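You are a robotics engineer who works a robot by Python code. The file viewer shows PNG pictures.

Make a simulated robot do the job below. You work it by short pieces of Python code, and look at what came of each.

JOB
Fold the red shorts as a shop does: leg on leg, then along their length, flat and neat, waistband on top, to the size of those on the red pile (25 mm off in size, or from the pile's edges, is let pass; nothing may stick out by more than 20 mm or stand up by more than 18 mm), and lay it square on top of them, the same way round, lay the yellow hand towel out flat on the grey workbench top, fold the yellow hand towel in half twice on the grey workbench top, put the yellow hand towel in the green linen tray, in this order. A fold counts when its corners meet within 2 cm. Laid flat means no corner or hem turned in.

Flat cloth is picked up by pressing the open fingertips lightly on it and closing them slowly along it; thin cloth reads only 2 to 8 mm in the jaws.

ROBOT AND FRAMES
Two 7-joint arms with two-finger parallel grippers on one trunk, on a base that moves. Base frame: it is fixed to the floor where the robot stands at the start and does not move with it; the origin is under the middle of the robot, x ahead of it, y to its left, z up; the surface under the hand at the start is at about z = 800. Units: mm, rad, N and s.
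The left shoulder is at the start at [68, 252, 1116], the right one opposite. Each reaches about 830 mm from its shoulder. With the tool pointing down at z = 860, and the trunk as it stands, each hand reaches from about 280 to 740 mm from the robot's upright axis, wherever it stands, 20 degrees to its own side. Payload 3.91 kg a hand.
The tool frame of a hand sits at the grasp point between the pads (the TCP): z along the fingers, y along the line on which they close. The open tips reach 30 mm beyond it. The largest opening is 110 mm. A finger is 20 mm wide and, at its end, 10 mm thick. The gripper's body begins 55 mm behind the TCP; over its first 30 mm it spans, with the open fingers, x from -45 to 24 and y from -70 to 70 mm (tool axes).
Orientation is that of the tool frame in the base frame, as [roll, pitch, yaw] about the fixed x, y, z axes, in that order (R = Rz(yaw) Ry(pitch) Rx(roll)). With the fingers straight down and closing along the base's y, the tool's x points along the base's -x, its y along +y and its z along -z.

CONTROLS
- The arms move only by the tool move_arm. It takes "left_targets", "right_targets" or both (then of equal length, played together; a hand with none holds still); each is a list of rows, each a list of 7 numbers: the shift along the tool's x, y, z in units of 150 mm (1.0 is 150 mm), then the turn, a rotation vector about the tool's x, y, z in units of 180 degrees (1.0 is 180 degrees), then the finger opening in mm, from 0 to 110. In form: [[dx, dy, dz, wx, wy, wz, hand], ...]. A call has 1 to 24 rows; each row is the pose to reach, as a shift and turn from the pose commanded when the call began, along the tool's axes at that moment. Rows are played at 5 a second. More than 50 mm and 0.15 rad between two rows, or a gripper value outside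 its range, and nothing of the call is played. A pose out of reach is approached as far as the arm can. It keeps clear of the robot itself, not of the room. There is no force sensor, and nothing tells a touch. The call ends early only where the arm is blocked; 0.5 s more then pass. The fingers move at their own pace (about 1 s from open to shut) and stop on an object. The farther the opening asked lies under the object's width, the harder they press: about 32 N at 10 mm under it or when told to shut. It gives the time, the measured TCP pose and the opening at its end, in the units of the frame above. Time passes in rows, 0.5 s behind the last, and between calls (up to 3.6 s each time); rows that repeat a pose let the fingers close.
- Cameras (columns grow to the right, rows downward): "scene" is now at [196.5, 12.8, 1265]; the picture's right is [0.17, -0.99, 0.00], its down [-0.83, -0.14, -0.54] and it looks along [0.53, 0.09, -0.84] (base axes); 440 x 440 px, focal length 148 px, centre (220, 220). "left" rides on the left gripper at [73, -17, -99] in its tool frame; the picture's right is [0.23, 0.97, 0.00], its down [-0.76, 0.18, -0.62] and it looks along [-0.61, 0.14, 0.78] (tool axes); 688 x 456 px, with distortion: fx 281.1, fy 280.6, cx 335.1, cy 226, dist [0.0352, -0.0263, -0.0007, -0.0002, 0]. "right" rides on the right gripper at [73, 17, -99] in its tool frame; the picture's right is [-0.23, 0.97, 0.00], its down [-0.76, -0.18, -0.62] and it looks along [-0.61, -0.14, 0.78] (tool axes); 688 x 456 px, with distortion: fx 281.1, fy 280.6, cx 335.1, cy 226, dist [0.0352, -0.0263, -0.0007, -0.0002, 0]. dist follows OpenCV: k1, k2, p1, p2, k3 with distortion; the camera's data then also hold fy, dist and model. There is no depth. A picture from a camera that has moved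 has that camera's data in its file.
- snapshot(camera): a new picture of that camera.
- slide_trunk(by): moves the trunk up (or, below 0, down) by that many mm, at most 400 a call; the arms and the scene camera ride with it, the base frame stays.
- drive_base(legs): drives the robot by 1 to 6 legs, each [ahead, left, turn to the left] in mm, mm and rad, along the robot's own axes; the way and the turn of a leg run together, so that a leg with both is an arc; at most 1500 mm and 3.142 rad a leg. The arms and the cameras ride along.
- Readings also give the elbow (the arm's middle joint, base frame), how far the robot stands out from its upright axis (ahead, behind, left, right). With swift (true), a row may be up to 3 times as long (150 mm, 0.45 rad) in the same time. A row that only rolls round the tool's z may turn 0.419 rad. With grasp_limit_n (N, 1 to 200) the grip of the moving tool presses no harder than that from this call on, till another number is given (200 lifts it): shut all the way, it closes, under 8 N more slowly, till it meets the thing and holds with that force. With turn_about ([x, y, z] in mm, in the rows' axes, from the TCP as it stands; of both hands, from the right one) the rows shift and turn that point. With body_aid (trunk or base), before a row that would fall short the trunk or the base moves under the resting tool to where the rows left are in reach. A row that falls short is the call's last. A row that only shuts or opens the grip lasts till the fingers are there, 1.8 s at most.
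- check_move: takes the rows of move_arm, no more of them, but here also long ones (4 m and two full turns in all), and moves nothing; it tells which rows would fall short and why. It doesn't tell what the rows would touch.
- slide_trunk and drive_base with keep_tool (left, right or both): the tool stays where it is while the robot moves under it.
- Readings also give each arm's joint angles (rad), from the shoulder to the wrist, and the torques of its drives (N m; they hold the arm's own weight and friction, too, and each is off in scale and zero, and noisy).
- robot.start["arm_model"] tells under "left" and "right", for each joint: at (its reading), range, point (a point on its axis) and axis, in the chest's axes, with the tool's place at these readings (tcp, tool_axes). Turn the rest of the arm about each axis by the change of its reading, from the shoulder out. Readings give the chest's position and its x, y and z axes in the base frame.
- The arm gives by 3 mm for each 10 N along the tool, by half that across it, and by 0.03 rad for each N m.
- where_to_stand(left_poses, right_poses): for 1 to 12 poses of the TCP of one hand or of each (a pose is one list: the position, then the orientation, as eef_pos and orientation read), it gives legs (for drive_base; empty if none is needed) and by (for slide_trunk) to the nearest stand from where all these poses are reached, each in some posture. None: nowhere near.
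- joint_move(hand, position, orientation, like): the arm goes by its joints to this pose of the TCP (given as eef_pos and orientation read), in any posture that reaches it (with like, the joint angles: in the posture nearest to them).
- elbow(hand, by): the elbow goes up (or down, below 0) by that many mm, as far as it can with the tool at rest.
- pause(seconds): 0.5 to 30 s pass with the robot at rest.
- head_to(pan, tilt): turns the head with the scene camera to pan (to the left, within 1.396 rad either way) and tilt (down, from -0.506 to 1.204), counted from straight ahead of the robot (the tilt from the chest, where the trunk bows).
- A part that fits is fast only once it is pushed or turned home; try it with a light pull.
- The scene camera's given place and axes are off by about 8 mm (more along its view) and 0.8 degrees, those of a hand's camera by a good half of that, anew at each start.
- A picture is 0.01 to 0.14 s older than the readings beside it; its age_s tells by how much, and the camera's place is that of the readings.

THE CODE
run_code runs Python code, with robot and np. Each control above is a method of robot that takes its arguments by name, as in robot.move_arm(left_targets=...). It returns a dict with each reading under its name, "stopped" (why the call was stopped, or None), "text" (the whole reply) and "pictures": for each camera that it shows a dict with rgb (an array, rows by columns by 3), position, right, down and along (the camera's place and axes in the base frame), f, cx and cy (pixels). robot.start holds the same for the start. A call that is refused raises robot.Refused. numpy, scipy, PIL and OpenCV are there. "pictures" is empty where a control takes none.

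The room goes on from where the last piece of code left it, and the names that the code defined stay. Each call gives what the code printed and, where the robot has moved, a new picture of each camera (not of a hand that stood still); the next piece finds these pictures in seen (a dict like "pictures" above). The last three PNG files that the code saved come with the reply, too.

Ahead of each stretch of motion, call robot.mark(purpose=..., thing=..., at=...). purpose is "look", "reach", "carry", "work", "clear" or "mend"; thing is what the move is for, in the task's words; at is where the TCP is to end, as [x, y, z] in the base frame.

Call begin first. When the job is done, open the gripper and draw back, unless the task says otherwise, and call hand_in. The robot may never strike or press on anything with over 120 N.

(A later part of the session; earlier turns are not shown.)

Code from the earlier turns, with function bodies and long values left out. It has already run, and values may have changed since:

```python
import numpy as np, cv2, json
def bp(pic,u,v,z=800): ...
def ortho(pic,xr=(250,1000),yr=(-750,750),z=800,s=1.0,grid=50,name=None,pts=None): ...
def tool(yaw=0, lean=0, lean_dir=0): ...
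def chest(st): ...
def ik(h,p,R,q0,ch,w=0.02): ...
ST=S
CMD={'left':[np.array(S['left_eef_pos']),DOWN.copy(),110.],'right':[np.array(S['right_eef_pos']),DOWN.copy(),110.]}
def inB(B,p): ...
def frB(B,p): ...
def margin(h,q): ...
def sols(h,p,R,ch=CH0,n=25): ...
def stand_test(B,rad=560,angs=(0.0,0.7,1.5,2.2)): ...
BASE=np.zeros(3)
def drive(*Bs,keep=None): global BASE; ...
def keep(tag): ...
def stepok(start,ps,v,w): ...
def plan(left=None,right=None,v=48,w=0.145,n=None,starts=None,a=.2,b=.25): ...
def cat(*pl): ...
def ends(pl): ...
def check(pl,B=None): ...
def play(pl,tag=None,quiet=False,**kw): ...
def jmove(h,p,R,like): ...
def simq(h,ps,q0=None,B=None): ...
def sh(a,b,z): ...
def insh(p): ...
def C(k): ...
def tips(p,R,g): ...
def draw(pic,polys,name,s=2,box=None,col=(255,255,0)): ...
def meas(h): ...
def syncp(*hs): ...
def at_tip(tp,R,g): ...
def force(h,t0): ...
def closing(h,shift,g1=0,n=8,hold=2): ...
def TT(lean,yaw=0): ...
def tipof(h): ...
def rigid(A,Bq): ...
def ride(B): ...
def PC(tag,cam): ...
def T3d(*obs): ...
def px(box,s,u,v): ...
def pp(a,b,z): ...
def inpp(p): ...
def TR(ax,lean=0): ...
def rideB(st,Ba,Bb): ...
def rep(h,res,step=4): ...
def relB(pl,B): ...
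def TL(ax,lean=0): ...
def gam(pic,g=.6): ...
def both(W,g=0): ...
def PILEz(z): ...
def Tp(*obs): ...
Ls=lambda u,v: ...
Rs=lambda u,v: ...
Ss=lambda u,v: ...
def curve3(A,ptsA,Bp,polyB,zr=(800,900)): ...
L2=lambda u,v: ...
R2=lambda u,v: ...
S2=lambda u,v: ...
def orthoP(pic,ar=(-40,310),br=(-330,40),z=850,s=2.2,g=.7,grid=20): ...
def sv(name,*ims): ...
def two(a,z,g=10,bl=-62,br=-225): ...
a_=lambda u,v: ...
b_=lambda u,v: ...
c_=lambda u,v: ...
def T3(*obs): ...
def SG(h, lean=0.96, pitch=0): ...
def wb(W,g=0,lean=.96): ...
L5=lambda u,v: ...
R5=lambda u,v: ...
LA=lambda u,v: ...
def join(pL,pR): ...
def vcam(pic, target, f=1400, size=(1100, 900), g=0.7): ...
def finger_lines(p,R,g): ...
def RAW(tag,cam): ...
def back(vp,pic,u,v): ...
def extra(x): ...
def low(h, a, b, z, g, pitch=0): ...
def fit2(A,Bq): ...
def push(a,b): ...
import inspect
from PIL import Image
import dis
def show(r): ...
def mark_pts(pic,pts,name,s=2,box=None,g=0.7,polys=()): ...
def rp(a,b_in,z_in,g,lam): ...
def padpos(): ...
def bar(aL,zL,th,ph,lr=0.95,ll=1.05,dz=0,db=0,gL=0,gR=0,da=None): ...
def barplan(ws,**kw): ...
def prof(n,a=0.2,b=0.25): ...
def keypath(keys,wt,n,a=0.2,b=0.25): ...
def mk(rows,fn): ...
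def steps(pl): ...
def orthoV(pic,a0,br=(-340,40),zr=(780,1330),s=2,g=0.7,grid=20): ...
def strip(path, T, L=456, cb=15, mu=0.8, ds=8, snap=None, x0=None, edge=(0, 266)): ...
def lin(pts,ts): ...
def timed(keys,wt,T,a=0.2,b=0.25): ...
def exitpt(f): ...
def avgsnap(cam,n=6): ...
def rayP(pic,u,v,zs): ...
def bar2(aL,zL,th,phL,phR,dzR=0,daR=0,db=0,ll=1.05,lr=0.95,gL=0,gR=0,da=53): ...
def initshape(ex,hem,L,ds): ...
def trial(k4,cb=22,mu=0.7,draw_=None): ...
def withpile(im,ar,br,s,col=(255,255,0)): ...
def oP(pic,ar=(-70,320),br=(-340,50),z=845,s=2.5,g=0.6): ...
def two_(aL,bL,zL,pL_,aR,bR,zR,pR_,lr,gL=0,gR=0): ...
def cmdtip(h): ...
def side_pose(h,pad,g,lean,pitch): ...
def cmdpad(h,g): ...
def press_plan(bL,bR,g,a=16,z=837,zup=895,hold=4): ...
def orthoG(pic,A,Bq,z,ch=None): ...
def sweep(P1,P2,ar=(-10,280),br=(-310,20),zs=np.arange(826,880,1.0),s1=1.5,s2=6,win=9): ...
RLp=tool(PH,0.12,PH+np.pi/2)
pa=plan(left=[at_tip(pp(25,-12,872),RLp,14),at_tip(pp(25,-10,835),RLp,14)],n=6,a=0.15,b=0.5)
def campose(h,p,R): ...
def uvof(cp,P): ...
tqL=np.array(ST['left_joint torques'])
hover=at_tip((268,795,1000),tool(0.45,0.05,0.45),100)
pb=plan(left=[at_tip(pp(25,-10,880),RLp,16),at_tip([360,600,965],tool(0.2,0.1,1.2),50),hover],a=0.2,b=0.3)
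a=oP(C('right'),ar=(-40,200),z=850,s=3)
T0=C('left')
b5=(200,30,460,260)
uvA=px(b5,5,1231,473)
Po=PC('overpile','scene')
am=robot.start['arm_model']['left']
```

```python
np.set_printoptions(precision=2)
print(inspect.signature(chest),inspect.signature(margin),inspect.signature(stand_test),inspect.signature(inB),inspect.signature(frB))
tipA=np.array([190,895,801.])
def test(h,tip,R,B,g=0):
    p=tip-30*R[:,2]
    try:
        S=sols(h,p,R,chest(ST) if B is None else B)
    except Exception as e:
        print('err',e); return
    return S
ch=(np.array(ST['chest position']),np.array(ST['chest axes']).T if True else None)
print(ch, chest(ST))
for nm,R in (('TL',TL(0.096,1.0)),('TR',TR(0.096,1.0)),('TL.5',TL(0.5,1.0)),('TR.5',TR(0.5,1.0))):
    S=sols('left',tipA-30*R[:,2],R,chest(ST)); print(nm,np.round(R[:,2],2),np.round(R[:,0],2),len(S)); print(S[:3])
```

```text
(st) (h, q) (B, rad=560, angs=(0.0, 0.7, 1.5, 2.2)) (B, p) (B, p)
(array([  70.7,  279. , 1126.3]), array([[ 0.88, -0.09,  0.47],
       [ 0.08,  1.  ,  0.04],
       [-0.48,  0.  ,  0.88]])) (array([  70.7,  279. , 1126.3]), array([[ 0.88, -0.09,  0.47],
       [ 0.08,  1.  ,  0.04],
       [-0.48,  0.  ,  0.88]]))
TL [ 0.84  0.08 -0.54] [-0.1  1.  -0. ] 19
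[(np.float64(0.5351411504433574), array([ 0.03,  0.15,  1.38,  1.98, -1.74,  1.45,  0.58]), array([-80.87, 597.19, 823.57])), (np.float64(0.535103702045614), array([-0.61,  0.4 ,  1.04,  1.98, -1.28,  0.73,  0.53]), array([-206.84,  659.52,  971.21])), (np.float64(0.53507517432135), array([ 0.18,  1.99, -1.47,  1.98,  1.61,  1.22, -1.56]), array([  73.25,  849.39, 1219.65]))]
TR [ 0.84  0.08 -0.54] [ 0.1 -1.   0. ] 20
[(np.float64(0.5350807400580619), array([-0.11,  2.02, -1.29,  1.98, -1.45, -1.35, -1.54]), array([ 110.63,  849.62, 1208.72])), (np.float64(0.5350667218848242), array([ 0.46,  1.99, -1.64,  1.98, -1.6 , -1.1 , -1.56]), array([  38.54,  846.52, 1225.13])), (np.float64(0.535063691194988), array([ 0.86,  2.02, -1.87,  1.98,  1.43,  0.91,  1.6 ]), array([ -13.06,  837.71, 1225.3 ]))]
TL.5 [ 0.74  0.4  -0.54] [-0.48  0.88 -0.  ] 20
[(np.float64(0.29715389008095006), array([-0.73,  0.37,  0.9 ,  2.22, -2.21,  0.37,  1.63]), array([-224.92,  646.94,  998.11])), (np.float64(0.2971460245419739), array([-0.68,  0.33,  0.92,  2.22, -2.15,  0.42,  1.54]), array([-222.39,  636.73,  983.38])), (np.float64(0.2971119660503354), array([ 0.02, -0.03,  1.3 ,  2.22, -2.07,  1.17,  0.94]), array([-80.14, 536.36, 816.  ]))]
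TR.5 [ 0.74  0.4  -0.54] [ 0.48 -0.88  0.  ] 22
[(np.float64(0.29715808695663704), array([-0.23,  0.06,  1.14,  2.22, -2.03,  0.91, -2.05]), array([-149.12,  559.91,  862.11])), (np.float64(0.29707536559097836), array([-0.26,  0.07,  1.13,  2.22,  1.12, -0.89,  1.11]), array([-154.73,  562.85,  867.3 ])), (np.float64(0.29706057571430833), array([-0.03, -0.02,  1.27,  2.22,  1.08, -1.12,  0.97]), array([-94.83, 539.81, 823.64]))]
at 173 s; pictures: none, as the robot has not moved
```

```python
syncp()
ps_=0.096; nb=np.array([np.cos(ps_),np.sin(ps_),0]); tb=np.array([-np.sin(ps_),np.cos(ps_),0])
def upper_pad(pad,R,g):
    y=R[:,1]*np.sign(R[2,1]); return (np.array(pad,float)-g/2*y-30*R[:,2],R,g)
A0=np.array([200.3,910.4,802]); P0=A0+23*nb-16*tb
for nm,F in (('TL',TL),('TR',TR)):
    R=F(ps_,1.0)
    w1=upper_pad(P0+[-25,-15,90],F(ps_+(0.3 if nm=='TL' else -0.2),0.75),80); w2=upper_pad(P0+[0,0,25],R,78)
    p_=plan(left=[w1,w2]); res=simq('left',p_['left']); print(nm,len(p_['left'])); rep('left',res)
    p2_=plan(left=[at_tip([190,880,1000],F(ps_,0.7),0),at_tip([200,820,1350],F(ps_,0.5),0)],starts={'left':w2})
    rep('left',simq('left',cat(p_,p2_)['left']))
print(type(res), res[0] if isinstance(res,(list,tuple)) else res)
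```

```text
TL 19
left maxerr 16.6 minmargin [0.98 0.02 0.51 0.02 1.02 0.16 1.36] maxstep 1.95 end [ 1.25  2.07 -2.05  1.97 -1.84 -0.69  1.64]
left maxerr 205.5 minmargin [0.98 0.02 0.51 0.02 0.02 0.02 0.02] maxstep 1.95 end [ 0.54  2.55 -1.22  0.68 -2.73 -1.99  2.98]
TR 14
left maxerr 0.0 minmargin [0.7  0.02 0.34 0.33 0.6  0.19 2.26] maxstep 0.25 end [ 2.26  2.55 -2.22  1.97  2.27 -0.41  0.28]
left maxerr 6.6 minmargin [0.02 0.02 0.34 0.3  0.41 0.02 1.3 ] maxstep 1.32 end [ 1.25  2.24  0.14  1.5   2.24 -1.98  1.6 ]
<class 'list'> (array([ 1.87,  1.86, -1.07,  2.16,  1.84, -1.82,  0.74]), np.float64(2.0392658622141597e-05))
at 173 s; pictures: none, as the robot has not moved
```

```python
B0=np.array(BASE,float)
q_now=np.array(ST['left_joint angles'])
def simB(h,ps,Bs,q0=None):
    # ps: poses; Bs: base per pose (or one)
    q=np.array(ST[h+'_joint angles']) if q0 is None else np.array(q0); out=[]
    for i,w in enumerate(ps):
        B=Bs[i] if np.ndim(Bs)==2 else Bs
        res=simq(h,[w],q0=q,B=np.array(B)); q=res[0][0]; out+=res
    return out
for Bt in ((21,274,0.6),(21,274,0.9),(0,300,0.75),(-40,380,0.6),(-75,450,0.4),(-75,450,0.6)):
    Bs=[B0+(np.array(Bt)-B0)*t for t in np.linspace(0,1,9)[1:]]
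    r0=simB('left',[tuple(CMD['left'])]*8,Bs); q1=r0[-1][0]
    for nm,F in (('TL',TL),('TR',TR)):
        R=F(ps_,1.0)
        w1=upper_pad(P0+[-25,-15,90],F(ps_+(0.3 if nm=='TL' else -0.2),0.75),80); w2=upper_pad(P0+[0,0,25],R,78); w3=upper_pad(P0-29*nb,R,0)
        p_=plan(left=[w1,w2,w3]); p2_=plan(left=[at_tip([190,880,1000],F(ps_,0.8),0),at_tip([200,820,1300],F(ps_,0.6),0)],starts={'left':w3})
        res=simB('left',p_['left'],Bt,q1); res2=simB('left',p2_['left'],Bt,res[-1][0])
        print(Bt,nm,end=' '); rep('left',res); print('      lift',end=' '); rep('left',res2)
```

```text
(21, 274, 0.6) TL left maxerr 0.0 minmargin [0.99 0.88 0.58 0.13 1.25 0.02 1.83] maxstep 0.4 end [ 1.84  1.57 -1.98  1.94  0.14  0.05 -0.43]
      lift left maxerr 0.0 minmargin [0.44 0.84 0.85 0.37 1.37 0.02 1.16] maxstep 0.62 end [ 2.52  1.02 -0.92  1.62 -1.34  1.99  1.84]
(21, 274, 0.6) TR left maxerr 0.0 minmargin [1.   0.9  1.11 0.52 0.02 0.04 2.09] maxstep 0.75 end [-0.01  1.55 -0.11  1.93  2.84 -0.05 -0.01]
      lift left maxerr 0.0 minmargin [1.58 0.02 1.86 0.37 0.02 0.8  1.81] maxstep 0.17 end [ 0.66  2.55  0.13  1.62  2.79 -1.21  1.19]
(21, 274, 0.9) TL left maxerr 0.0 minmargin [0.9  0.81 1.03 0.37 1.16 0.08 0.91] maxstep 0.39 end [ 1.5   1.1  -1.42  1.73  1.71 -0.29 -2.09]
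      lift left maxerr 0.0 minmargin [0.37 1.1  1.13 0.59 0.98 0.29 0.99] maxstep 0.15 end [ 2.6   0.7  -1.2   1.39  1.88 -1.72 -1.49]
(21, 274, 0.9) TR left maxerr 0.0 minmargin [0.91 0.83 1.33 0.75 1.22 0.09 1.92] maxstep 0.22 end [ 1.18  1.05 -0.99  1.73  1.54 -0.46  1.08]
      lift left maxerr 0.0 minmargin [0.53 1.03 1.58 0.59 1.15 0.13 1.31] maxstep 0.15 end [ 2.44  0.63 -0.91  1.39  1.71 -1.88  1.69]
(0, 300, 0.75) TL left maxerr 0.0 minmargin [0.92 0.98 0.79 0.2  1.27 0.07 1.82] maxstep 0.25 end [ 1.71  1.3  -1.77  1.91  0.9  -0.1  -1.18]
      lift left maxerr 0.0 minmargin [0.17 1.17 0.71 0.4  0.88 0.35 1.52] maxstep 0.19 end [ 2.79  0.87 -1.42  1.55  1.98 -1.66 -1.36]
(0, 300, 0.75) TR left maxerr 0.0 minmargin [0.93 1.01 1.35 0.55 1.19 0.08 1.49] maxstep 0.24 end [ 1.16  1.28 -1.13  1.91  1.24 -0.25  1.51]
      lift left maxerr 0.0 minmargin [0.53 1.16 1.45 0.4  1.14 0.07 1.14] maxstep 0.18 end [ 2.44  0.76 -0.86  1.55  1.73 -1.94  1.86]
(-40, 380, 0.6) TL left maxerr 11.7 minmargin [0.95 1.02 1.29 0.02 1.22 0.05 1.51] maxstep 0.45 end [ 0.24  0.97 -0.1   2.2   0.8  -0.63 -1.48]
      lift left maxerr 0.0 minmargin [0.49 1.18 1.73 0.1  1.09 0.02 1.55] maxstep 0.27 end [ 2.48  0.78 -0.84  1.76  1.77 -1.99 -0.95]
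(-40, 380, 0.6) TR left maxerr 0.0 minmargin [0.96 1.05 1.34 0.24 1.19 0.07 0.39] maxstep 0.43 end [ 0.86  1.38 -0.97  2.2   0.17 -0.37  2.61]
      lift left maxerr 0.0 minmargin [0.49 1.05 1.58 0.1  1.09 0.02 0.45] maxstep 0.28 end [ 2.48  0.78 -0.84  1.76  1.77 -1.99  2.19]
(-75, 450, 0.4) TL left maxerr 60.8 minmargin [0.96 0.77 1.36 0.02 1.16 0.02 1.28] maxstep 0.55 end [-0.01  0.43  0.24  2.41  0.65 -0.93 -1.72]
      lift left maxerr 38.8 minmargin [1.16 0.12 1.94 0.02 0.4  0.75 1.27] maxstep 0.46 end [ 0.66  2.44  0.63  1.9   2.46 -1.25 -1.15]
(-75, 450, 0.4) TR left maxerr 9.7 minmargin [0.98 0.73 1.42 0.02 1.14 0.08 0.02] maxstep 0.97 end [ 0.11  1.42 -0.39  2.41 -0.24 -0.63  2.98]
      lift left maxerr 38.8 minmargin [0.92 0.11 1.96 0.02 0.38 0.77 0.02] maxstep 0.76 end [ 0.68  2.46  0.61  1.9   2.48 -1.24  1.97]
(-75, 450, 0.6) TL left maxerr 19.7 minmargin [0.91 0.83 1.17 0.02 1.21 0.03 1.49] maxstep 0.39 end [ 0.32  0.65 -0.18  2.3   0.56 -0.89 -1.5 ]
      lift left maxerr 5.3 minmargin [0.47 0.99 1.73 0.02 1.13 0.02 1.53] maxstep 0.23 end [ 2.49  0.59 -0.84  1.78  1.74 -1.99 -0.76]
(-75, 450, 0.6) TR left maxerr 0.0 minmargin [0.93 0.86 1.35 0.11 1.2  0.11 0.44] maxstep 0.37 end [ 0.88  1.19 -1.    2.3   0.12 -0.65  2.56]
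      lift left maxerr 5.3 minmargin [0.47 0.99 1.57 0.02 1.13 0.02 0.46] maxstep 0.45 end [ 2.49  0.59 -0.84  1.78  1.74 -1.99  2.38]
at 173 s; pictures: none, as the robot has not moved
```

```python
def Ori(z,cam):
    z=np.array(z,float); z/=np.linalg.norm(z); x=np.array(cam,float); x=x-z*(x@z); x/=np.linalg.norm(x)
    return np.stack([x,np.cross(z,x),z],1)
def dirv(az,el): return np.array([np.cos(az)*np.cos(el),np.sin(az)*np.cos(el),np.sin(el)])
def rb(B,f,l,z): 
    c,s=np.cos(B[2]),np.sin(B[2]); return np.array([B[0]+f*c-l*s,B[1]+f*s+l*c,z])
for az,el,cam in ((0.9,-0.45,'up'),(0.9,-0.45,'out'),(0.7,-0.7,'out')):
    z=dirv(B0[2]+az,el); R=Ori(z,[0,0,1] if cam=='up' else np.cross(z,[0,0,1])+[0,0,0.5])
    pr_=plan(right=[at_tip(rb(B0,420,-110,990),CMD['right'][1],62),at_tip(rb(B0,470,-220,1060),R,62)])
    print(cam,len(pr_['right']),end=' '); rep('right',simq('right',pr_['right']))
```

```text
up 22 right maxerr 0.0 minmargin [0.06 0.98 0.27 0.18 0.82 0.34 0.02] maxstep 1.22 end [ 2.91  1.48 -2.3   2.33  1.84 -0.49  2.98]
out 29 right maxerr 0.0 minmargin [1.   0.97 1.34 0.05 1.1  0.27 0.85] maxstep 0.21 end [ 1.71  1.49 -1.06  2.33  1.76 -0.59 -2.15]
out 27 right maxerr 0.0 minmargin [0.98 0.98 1.35 0.12 1.17 0.22 1.36] maxstep 0.17 end [ 1.8   1.33 -0.95  2.37  1.48 -1.05 -1.64]
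at 173 s; pictures: none, as the robot has not moved
```

```python
RR_=at_tip(rb(B0,440,-150,1040),SG('right',0.9,0.1),62)
LL_=at_tip([232,858,955],tool(-0.45,0.05,-0.45),80)
pl=plan(left=[LL_],right=[RR_],w=0.14); steps(pl); check(pl)
r1=simq('left',pl['left']); rep('left',r1); rep('right',simq('right',pl['right']))
Bt=np.array([21,274,0.95])
Bs=[B0+(Bt-B0)*t for t in np.linspace(0,1,9)[1:]]
r0=simB('left',[LL_]*8,Bs,r1[-1][0]); rep('left',r0)
RA=TL(ps_,1.0)
w1=upper_pad(P0+[-15,-10,75],TL(ps_+0.2,0.75),80); w2=upper_pad(P0+[0,0,22],RA,78); w3=upper_pad(P0-29*nb,RA,0)
p_=plan(left=[w1,w2,w3],starts={'left':LL_}); res=simB('left',p_['left'],Bt,r0[-1][0]); rep('left',res); print(len(res))
```

```text
left rows 8 max step 13.4 mm 0.138 rad
right rows 8 max step 27.2 mm 0.093 rad
rows 8 | every row is in reach
left maxerr 0.0 minmargin [1.1  0.59 1.32 0.37 1.04 0.17 2.33] maxstep 0.18 end [ 1.86  1.98 -1.25  2.1   1.69 -1.69 -0.41]
right maxerr 0.0 minmargin [1.21 1.   1.36 0.34 0.87 0.48 1.53] maxstep 0.1 end [ 1.56  1.05 -0.75  2.1   1.99 -1.22  0.91]
left maxerr 0.0 minmargin [0.93 0.78 1.23 0.46 1.2  0.15 2.46] maxstep 0.21 end [ 2.04  0.44 -1.34  1.32  1.46 -1.82 -0.54]
left maxerr 0.0 minmargin [0.94 0.88 1.2  0.57 1.22 0.21 0.9 ] maxstep 0.36 end [ 1.41  1.01 -1.27  1.68  1.64 -0.38 -2.09]
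13
at 173 s; pictures: scene
```

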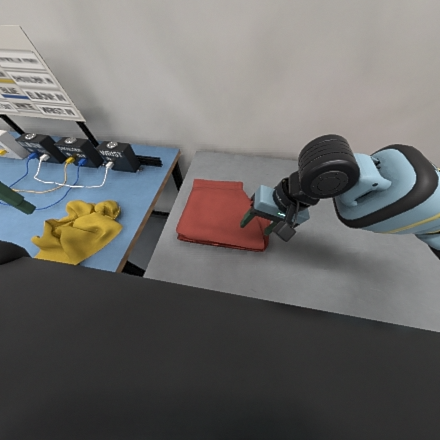

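```python
for Bt in ((21,274,0.95),(-15,262,0.95),(-40,250,0.92)):
    try: print(Bt,stand_test(np.array(Bt,float)))
    except Exception as e: print(Bt,e)
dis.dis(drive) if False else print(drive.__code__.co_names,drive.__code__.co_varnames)
```

```text
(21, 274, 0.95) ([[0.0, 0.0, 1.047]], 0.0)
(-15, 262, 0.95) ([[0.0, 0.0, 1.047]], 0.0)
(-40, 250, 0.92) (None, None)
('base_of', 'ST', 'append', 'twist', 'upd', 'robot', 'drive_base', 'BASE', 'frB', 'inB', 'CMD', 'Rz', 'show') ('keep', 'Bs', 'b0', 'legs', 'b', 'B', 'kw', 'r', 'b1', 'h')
at 173 s; pictures: scene
```

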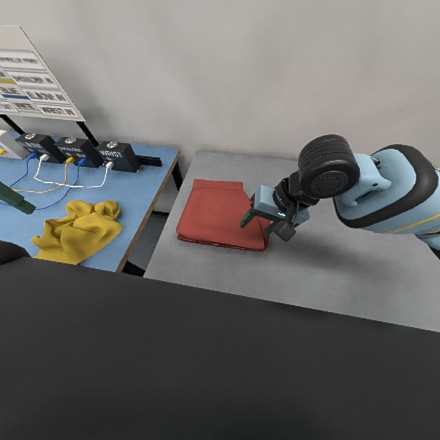

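```python
robot.mark(purpose='reach',thing='yellow hand towel',at=[float(x) for x in LL_[0]])
r=play(pl,quiet=True)
r=drive(np.array([10,268,0.95]),keep='left')
print(BASE); print(meas('left')[0],CMD['left'][0])
```

```text
t 183.1 stopped None
left pos [231.1 858.1 983.7] err [-2.3  0.8 -1.3] gap 79.8 q [2.0, 0.39, -1.28, 1.25, 1.39, -1.85, -0.58]
right pos [ 406.   524.2 1056.8] err [-0.2  1.7 -1.8] gap 61.9 q [1.55, 1.06, -0.76, 2.1, 1.99, -1.21, 0.91]
[  9.44 265.61   0.95]
[231.1 858.1 983.7] [233.35 857.35 984.96]
at 183 s; pictures: scene, right, left
```

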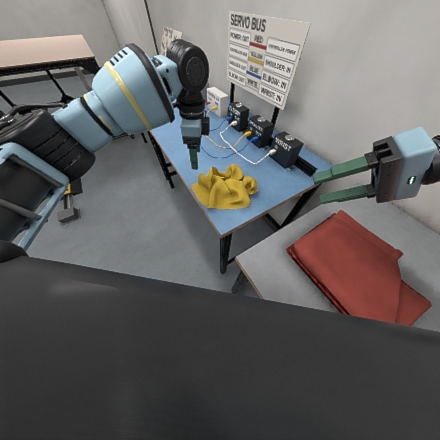

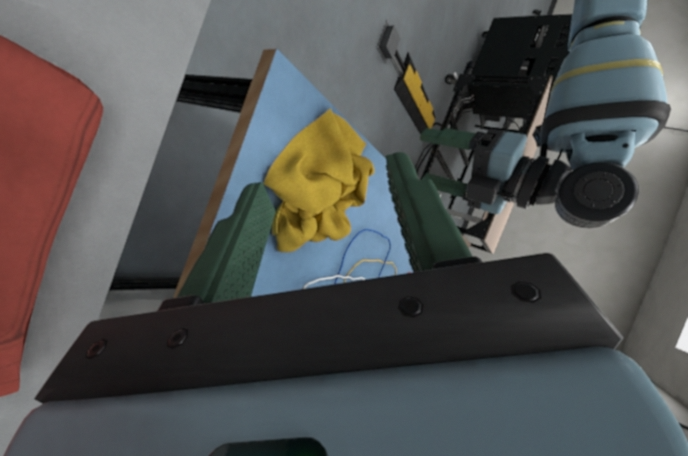

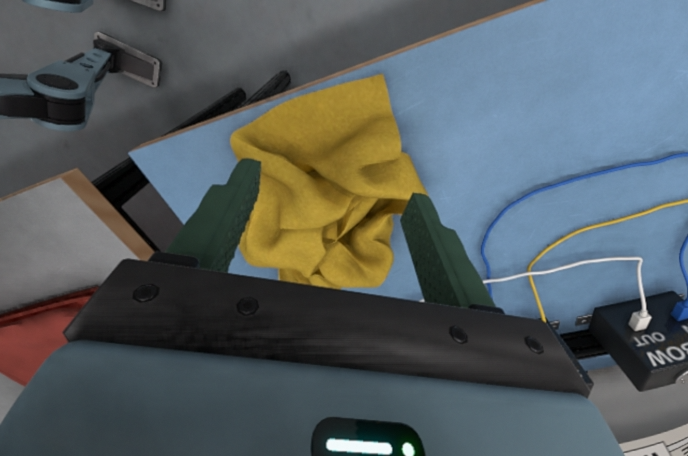

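```python
seen['left']=avgsnap('left',6); keep('tow2')
T1=C('left'); b6=(300,50,440,190)
mark_pts(T1,[A0,[190.3,910,801],[198.2,831.7,801]],'a.png',7,b6,g=0.8)
mark_pts(C('right'),[A0],'b.png',7,(255,95,395,260),g=0.8)
```

```text
at 183 s; pictures: a.png, b.png
```

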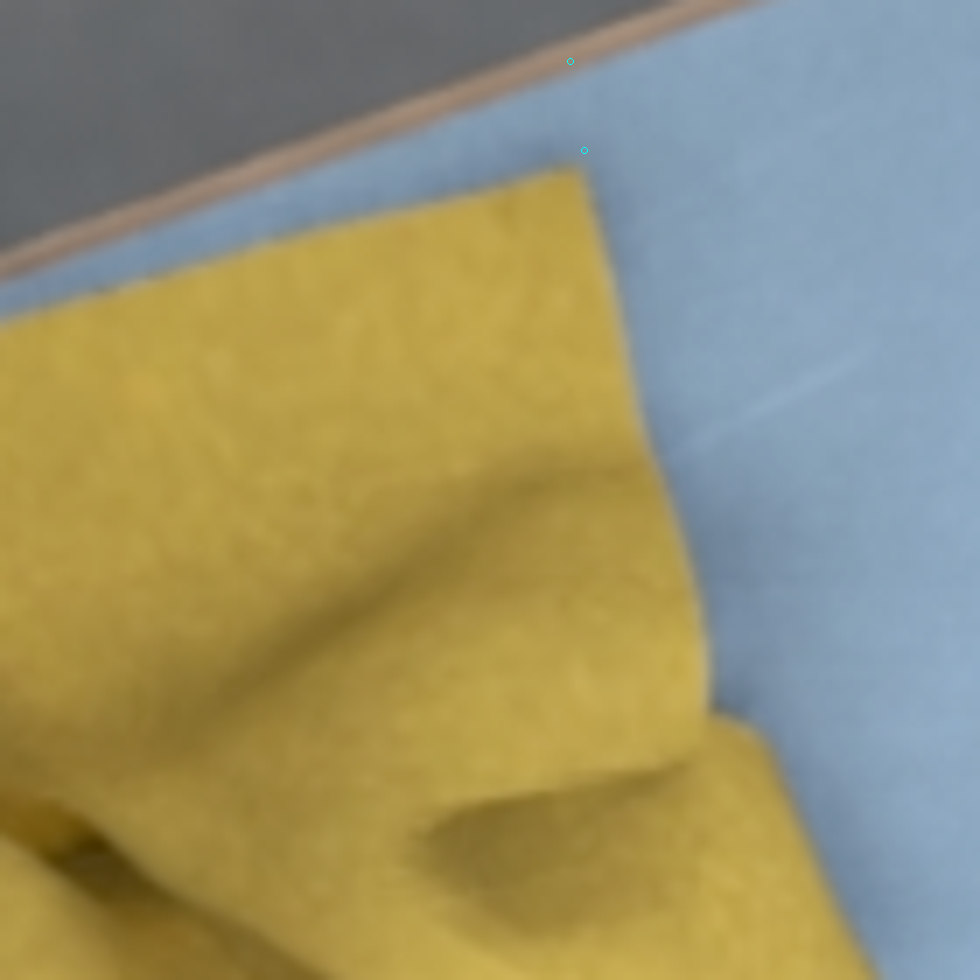

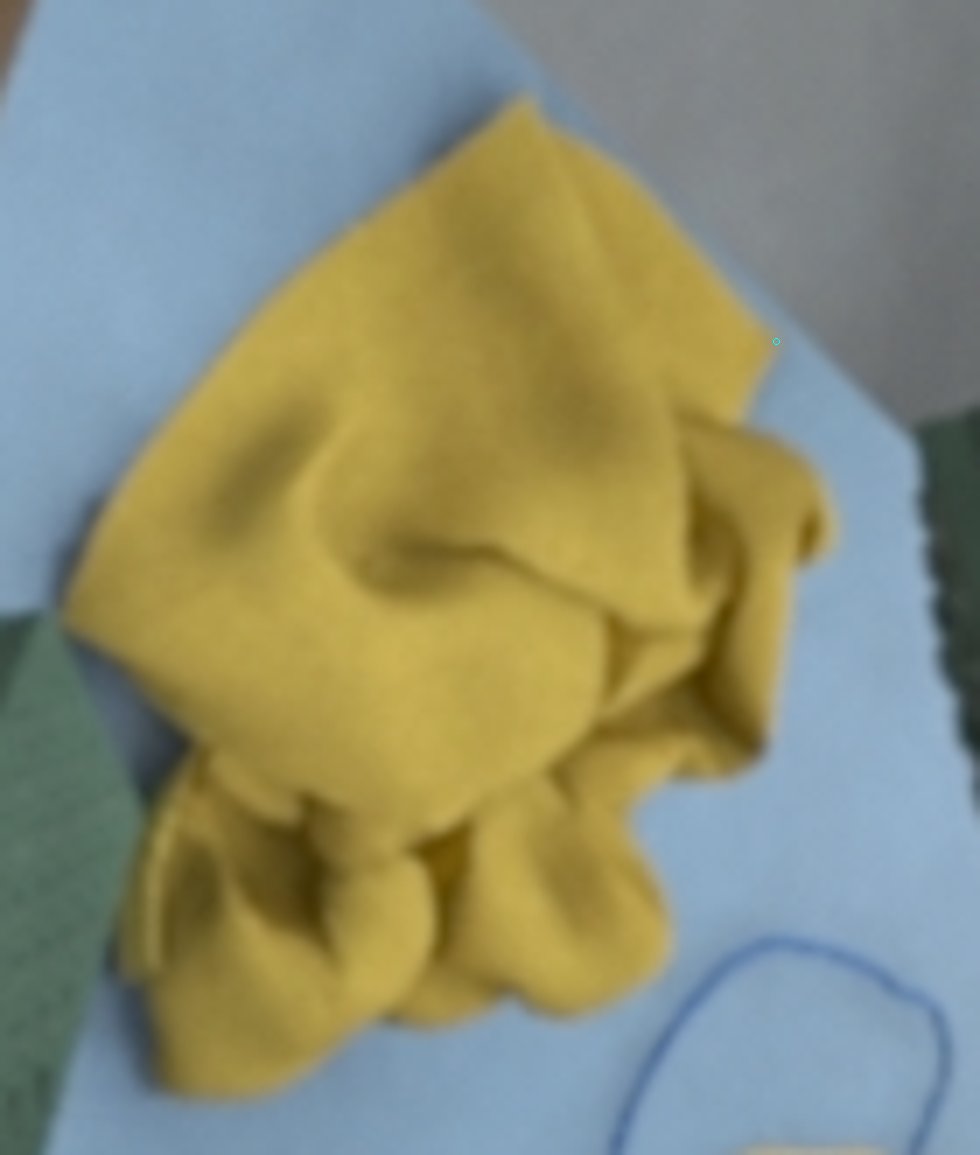

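```python
A1=T3((T0,*uvA),(T1,*px(b6,7,582,166)))
print('edge',bp(T1,*px(b6,7,570,72),801),bp(T1,*px(b6,7,100,248),801))
syncp()
A0=np.array([201.3,910.5,802.5]); P0=A0+23*nb-15*tb
w1=upper_pad(P0+[-12,-6,85],TL(ps_+0.12,0.85),82); w2=upper_pad(P0+[-3,0,35],RA,80); w3=upper_pad(P0+[0,0,9],RA,80)
pl=plan(left=[w1,w2,w3],w=0.13,b=0.35); steps(pl); check(pl); rep('left',simq('left',pl['left']))
for p,R,g in pl['left']:
    t=p+30*R[:,2]; y=R[:,1]*np.sign(R[2,1]); lo=t-g/2*y; print('lower pad n %.0f z %.0f'%((lo-A0)@nb+10,lo[2]),end='; ')
```

```text
[201.  909.2 805.2] [[-0.2, 0.5], [-0.4, -0.6]]
edge [191.45 909.78 801.  ] [197.44 846.97 801.  ]
left rows 16 max step 28.9 mm 0.123 rad
rows 16 | every row is in reach
left maxerr 0.0 minmargin [0.98 0.82 1.29 0.63 1.22 0.18 0.81] maxstep 0.28 end [ 1.31  0.89 -1.16  1.55  1.64 -0.43 -2.19]
lower pad n 8 z 953; lower pad n -2 z 950; lower pad n -14 z 945; lower pad n -25 z 936; lower pad n -33 z 926; lower pad n -38 z 914; lower pad n -41 z 900; lower pad n -42 z 885; lower pad n -41 z 868; lower pad n -38 z 851; lower pad n -34 z 832; lower pad n -28 z 810; lower pad n -17 z 783; lower pad n -12 z 763; lower pad n -11 z 750; lower pad n -10 z 744;
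at 183 s; pictures: scene
```

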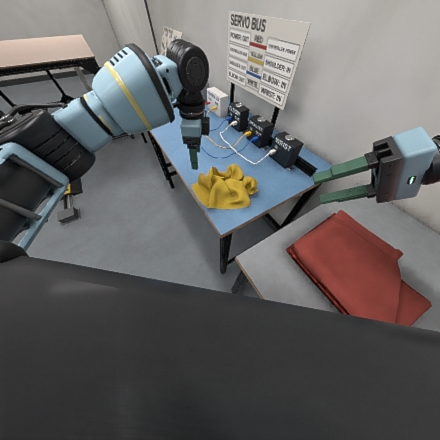

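```python
robot.mark(purpose='reach',thing='yellow hand towel',at=[float(x) for x in w3[0]])
r=play(pl)
def pads(h):
    p,R=meas(h)[:2]; g=ST[h+'_finger_gap']; y=R[:,1]*np.sign(R[2,1]); t=p+30*R[:,2]; return t+g/2*y,t-g/2*y
print(pads('left'),P0); tqL=np.array(ST['left_joint torques'])
```

```text
t 186.7 stopped None
left pos [178.6 892.2 794.8] err [-0.4 -1.1  0.7] gap 80.7 q [1.33, 0.9, -1.19, 1.56, 1.63, -0.41, -2.16]
right pos [ 406.   524.1 1056.9] err [ 0.  -0.1  0.1] gap 61.9 q [1.55, 1.06, -0.76, 2.1, 1.99, -1.21, 0.91]
(array([225.41, 896.95, 812.53]), array([181.99, 892.7 , 744.64])) [225.63 897.77 802.5 ]
at 187 s; pictures: scene, left
```

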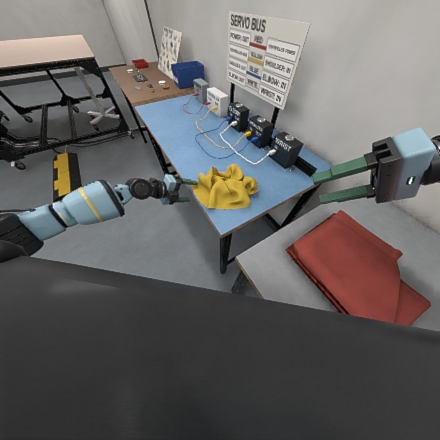

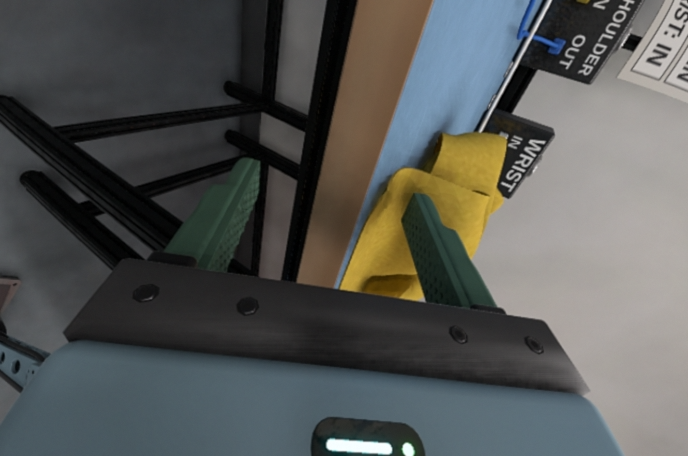

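```python
keep('tow3')
pl={'left':[upper_pad([P0[0],P0[1],z],RA,80) for z in (806,802,800.5)]}
robot.mark(purpose='work',thing='yellow hand towel',at=[float(x) for x in upper_pad(P0-30*nb,RA,80)[0]])
r=play(pl,quiet=True); f=force('left',tqL); print(pads('left')[0],f)
zc=800.5+float(np.clip((f[2]-3)*0.2,-1.2,2)); print(zc)
pl={'left':[upper_pad(np.array([P0[0],P0[1],zc])-d*nb,RA,80) for d in (3,10,18,25,29)]}
r=play(pl); print(pads('left'),force('left',tqL)); print('pad to edge',(pads('left')[0]-np.array([191.2,910,801]))@nb)
```

```text
[224.31 898.45 803.23] [ 3.35  3.09 -2.58]
799.3831675954016
t 189.2 stopped None
left pos [150.  891.  785.2] err [-0.1  0.5  3.3] gap 80.7 q [1.28, 0.97, -1.18, 1.6, 1.72, -0.39, -2.26]
right pos [ 406.1  524.1 1056.8] err [ 0.1 -0.1  0. ] gap 61.9 q [1.55, 1.06, -0.76, 2.1, 1.99, -1.21, 0.92]
(array([196.85, 895.75, 802.83]), array([153.29, 891.49, 735.03])) [ 4.98  2.42 -2.34]
pad to edge 4.255834106577057
at 189 s; pictures: scene, left
```

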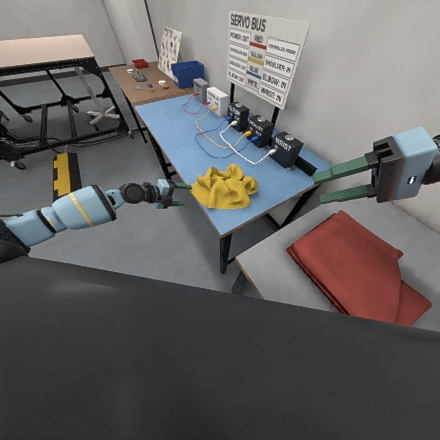

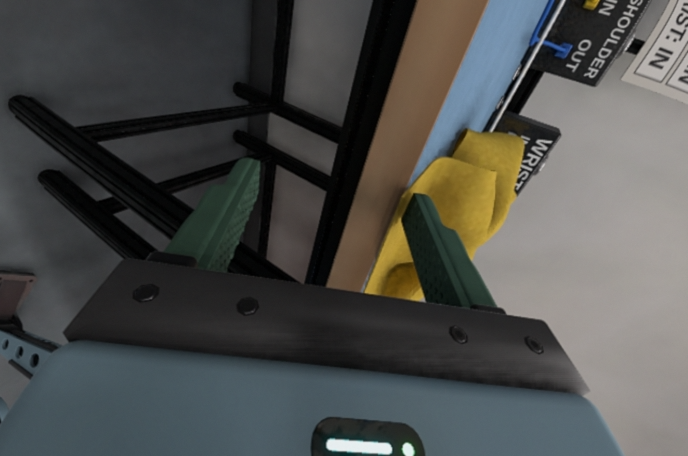

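```python
for c in ('left','right','scene'): seen[c]=avgsnap(c,4)
keep('tow4')
b7=(350,110,530,300)
sv('a.png',mark_pts(PC('tow3','left'),[A0],None,3.8,b7,g=0.8),mark_pts(C('left'),[A0],None,3.8,b7,g=0.8))
b8=(320,100,420,200)
sv('b.png',mark_pts(PC('tow2','right'),[A0],None,6.5,b8,g=0.8),mark_pts(C('right'),[A0],None,6.5,b8,g=0.8))
b9=(160,155,230,220)
sv('c.png',mark_pts(PC('tow2','scene'),[A0],None,9,b9,g=0.8),mark_pts(C('scene'),[A0],None,9,b9,g=0.8))
```

```text
at 189 s; pictures: a.png, b.png, c.png
```

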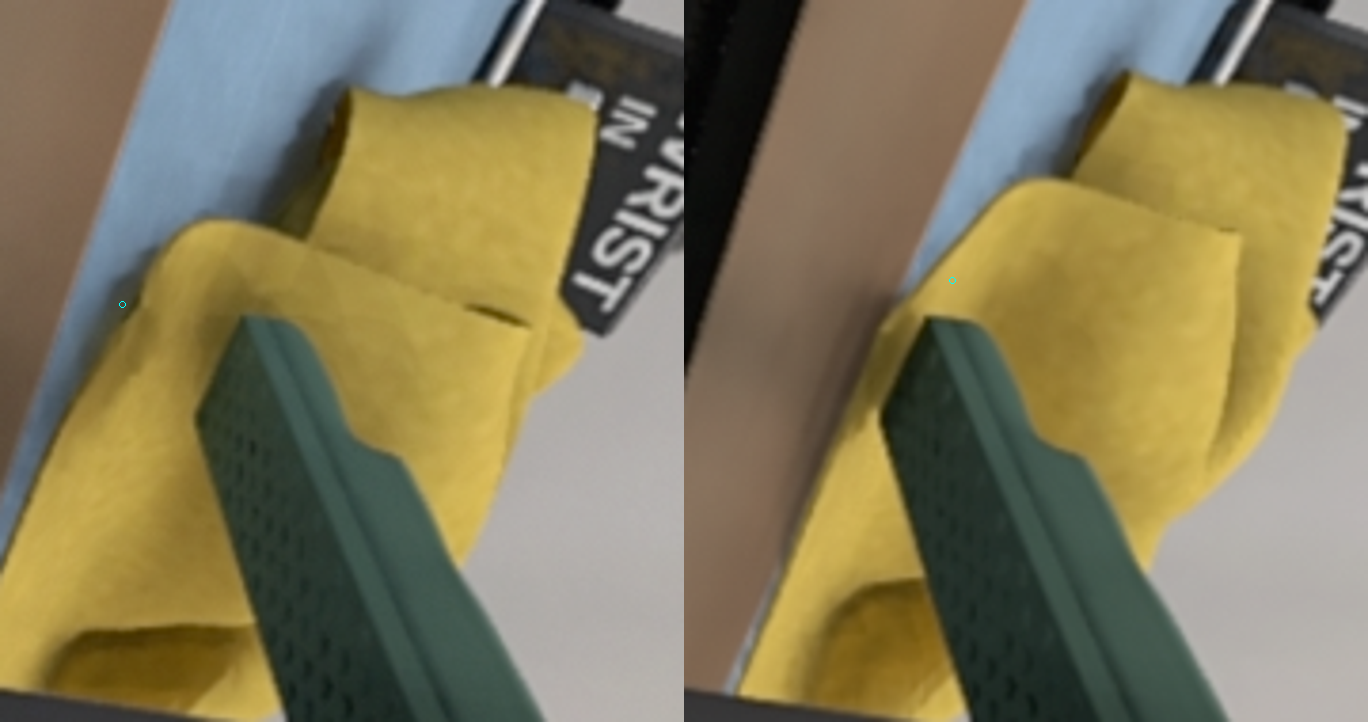

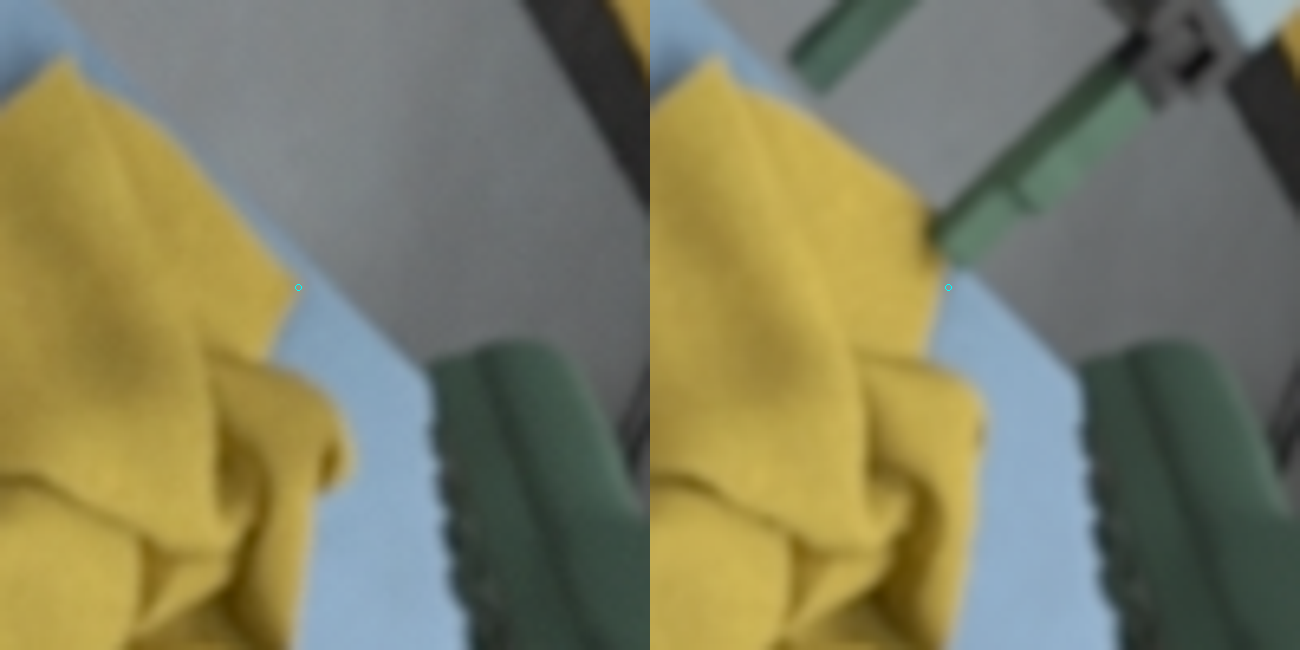

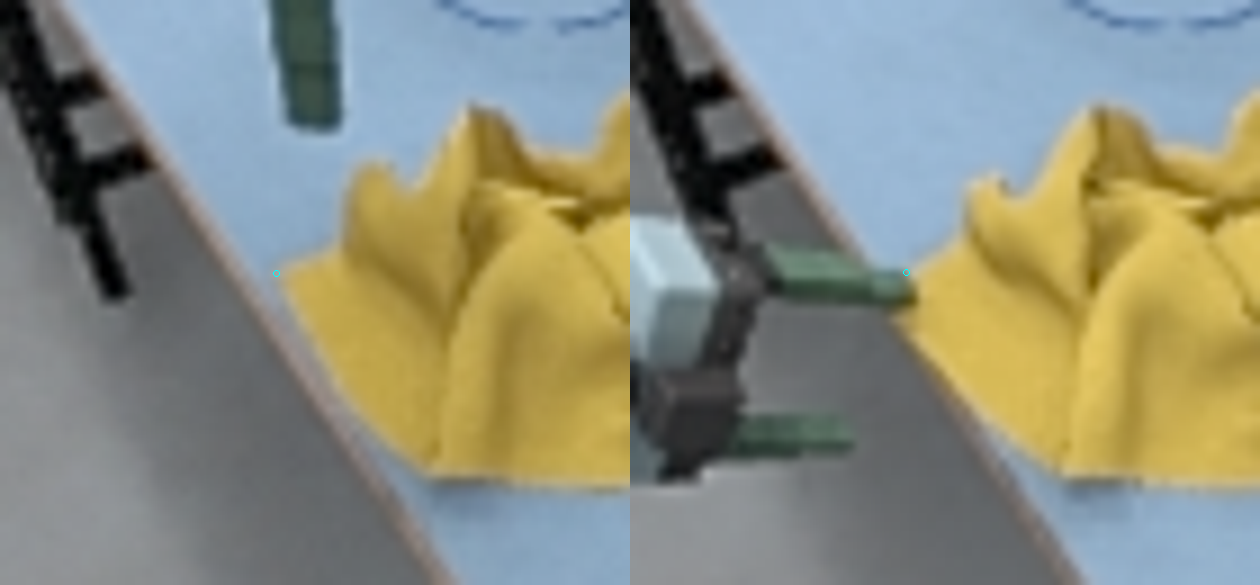

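```python
Lp=C('left'); Sp=C('scene'); Rp=C('right')
E0=np.array([191.2,910,801.])
def nt(P): P=np.array(P); return np.round([(P-E0)@nb,(P-E0)@tb,P[2]],1)
Ac=T3((Lp,*px(b7,3.8,196,330)),(Sp,*px(b9,9,265,320))); print(nt(Ac))
print([nt(bp(Lp,*px(b7,3.8,196,330),z)) for z in (799,802,805)])
print('pad',nt(pads('left')[0]))
print('edge2 (right cam)',[nt(bp(Rp,*px(b8,6.5,u-650,v),803)) for u,v in ((945,265),(930,345))],'edge1',[nt(bp(Rp,*px(b8,6.5,u-650,v),803)) for u,v in ((935,212),(850,140),(770,95))])
mark_pts(Lp,[],'a.png',10,(375,160,465,260),g=0.7)
```

```text
[189.9 899.1 794. ] [[-9.9, 3.4], [0.0, -1.3]]
[ -2.3 -10.7 794. ]
[array([ -6.8,  -4. , 799. ]), array([-22.7,   4.2, 802. ]), array([-38.6,  12.4, 805. ])]
pad [  4.3 -14.7 802.8]
edge2 (right cam) [array([  5.6,  -7.8, 803. ]), array([ 29.3,   0.6, 803. ])] edge1 [array([ -4.8, -23.9, 803. ]), array([ -1.3, -78.2, 803. ]), array([   6.2, -118.6,  803. ])]
at 189 s; pictures: a.png
```

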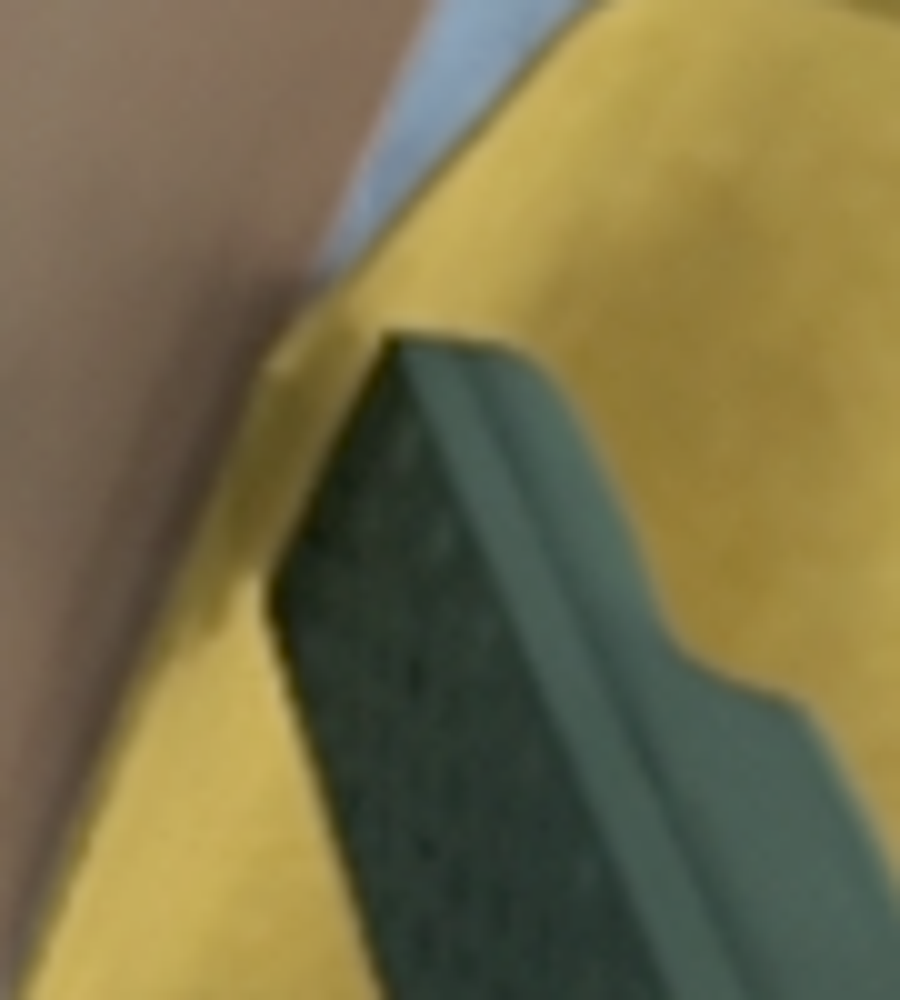

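```python
def NT(n,t,z): return E0+n*nb+t*tb+[0,0,z-801]
pl={'left':[upper_pad(NT(*x),RA,80) for x in ((6,-15,806),(15,-17,810),(23,-18,807),(24,-18,801),(24,-18,798.5))]}
robot.mark(purpose='mend',thing='yellow hand towel',at=[float(x) for x in upper_pad(NT(2,-18,802),RA,80)[0]])
r=play(pl,quiet=True); print(nt(pads('left')[0]),force('left',tqL))
pl={'left':[upper_pad(NT(24,-18,796.5),RA,80)]}
r=play(pl,quiet=True); print(nt(pads('left')[0]),force('left',tqL))
```

```text
[ 22.5 -17.  801.2] [ 3.71  2.02 -2.39]
[ 22.9 -17.6 801.7] [1.63 0.64 3.04]
at 191 s; pictures: scene, left
```

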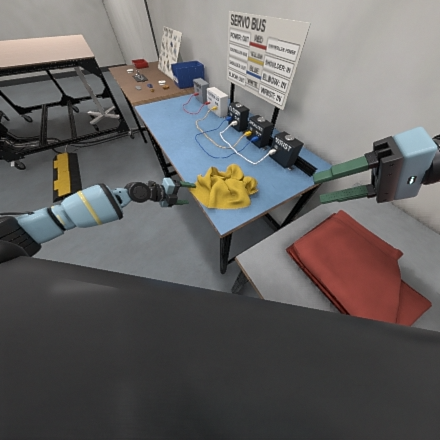

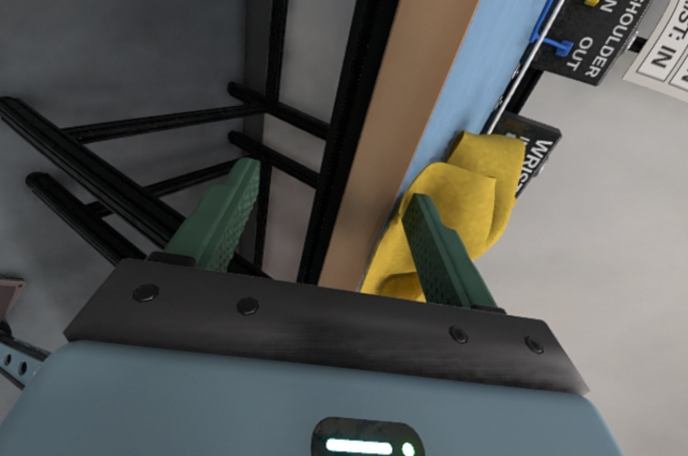

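```python
pl={'left':[upper_pad(NT(n,-18,796.8),RA,80) for n in (21,15,8,3,1)]}
robot.mark(purpose='work',thing='yellow hand towel',at=[float(x) for x in pl['left'][-1][0]])
r=play(pl,quiet=True); print(nt(pads('left')[0]),force('left',tqL))
for c in ('left','right','scene'): seen[c]=avgsnap(c,3)
keep('tow5')
sv('a.png',mark_pts(C('left'),[],None,4.5,(350,130,490,290),g=0.7),mark_pts(C('right'),[A0],None,7,b8,g=0.8))
```

```text
[  1.7 -18.6 801.8] [ 8.26  4.53 -0.21]
Traceback (most recent call last):
  File "code169", line 7, in <module>
    sv('a.png',mark_pts(C('left'),[],None,4.5,(350,130,490,290),g=0.7),mark_pts(C('right'),[A0],None,7,b8,g=0.8))
    ~~^^^^^^^^^^^^^^^^^^^^^^^^^^^^^^^^^^^^^^^^^^^^^^^^^^^^^^^^^^^^^^^^^^^^^^^^^^^^^^^^^^^^^^^^^^^^^^^^^^^^^^^^^^^
  File "code60", line 12, in sv
    def sv(name,*ims): Image.fromarray(np.hstack(ims)).save(name)
                                       ~~~~~~~~~^^^^^
ValueError: all the input array dimensions except for the concatenation axis must match exactly, but along dimension 0, the array at index 0 has size 720 and the array at index 1 has size 700
at 192 s; pictures: scene, left
```

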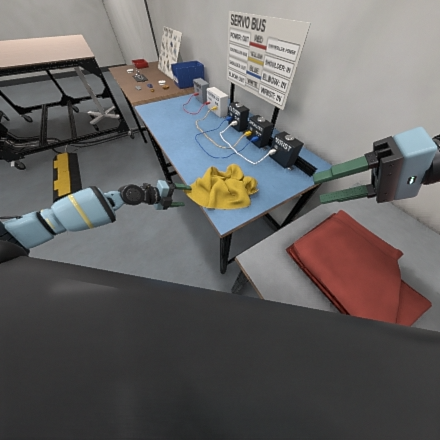

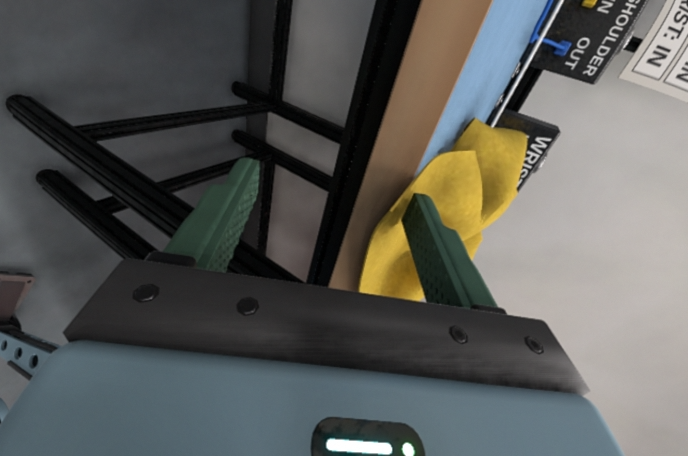

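```python
def sv(name,*ims):
    ims=[np.array(i) for i in ims]; H=max(i.shape[0] for i in ims)
    Image.fromarray(np.hstack([np.pad(i,((0,H-i.shape[0]),(0,0),(0,0))) for i in ims])).save(name)
sv('a.png',mark_pts(C('left'),[],None,4.5,(340,130,490,300),g=0.7),mark_pts(C('right'),[A0],None,7,b8,g=0.8))
mark_pts(C('scene'),[A0],'b.png',12,b9,g=0.8)
Rp=C('right'); Lp=C('left')
```

```text
at 192 s; pictures: a.png, b.png
```

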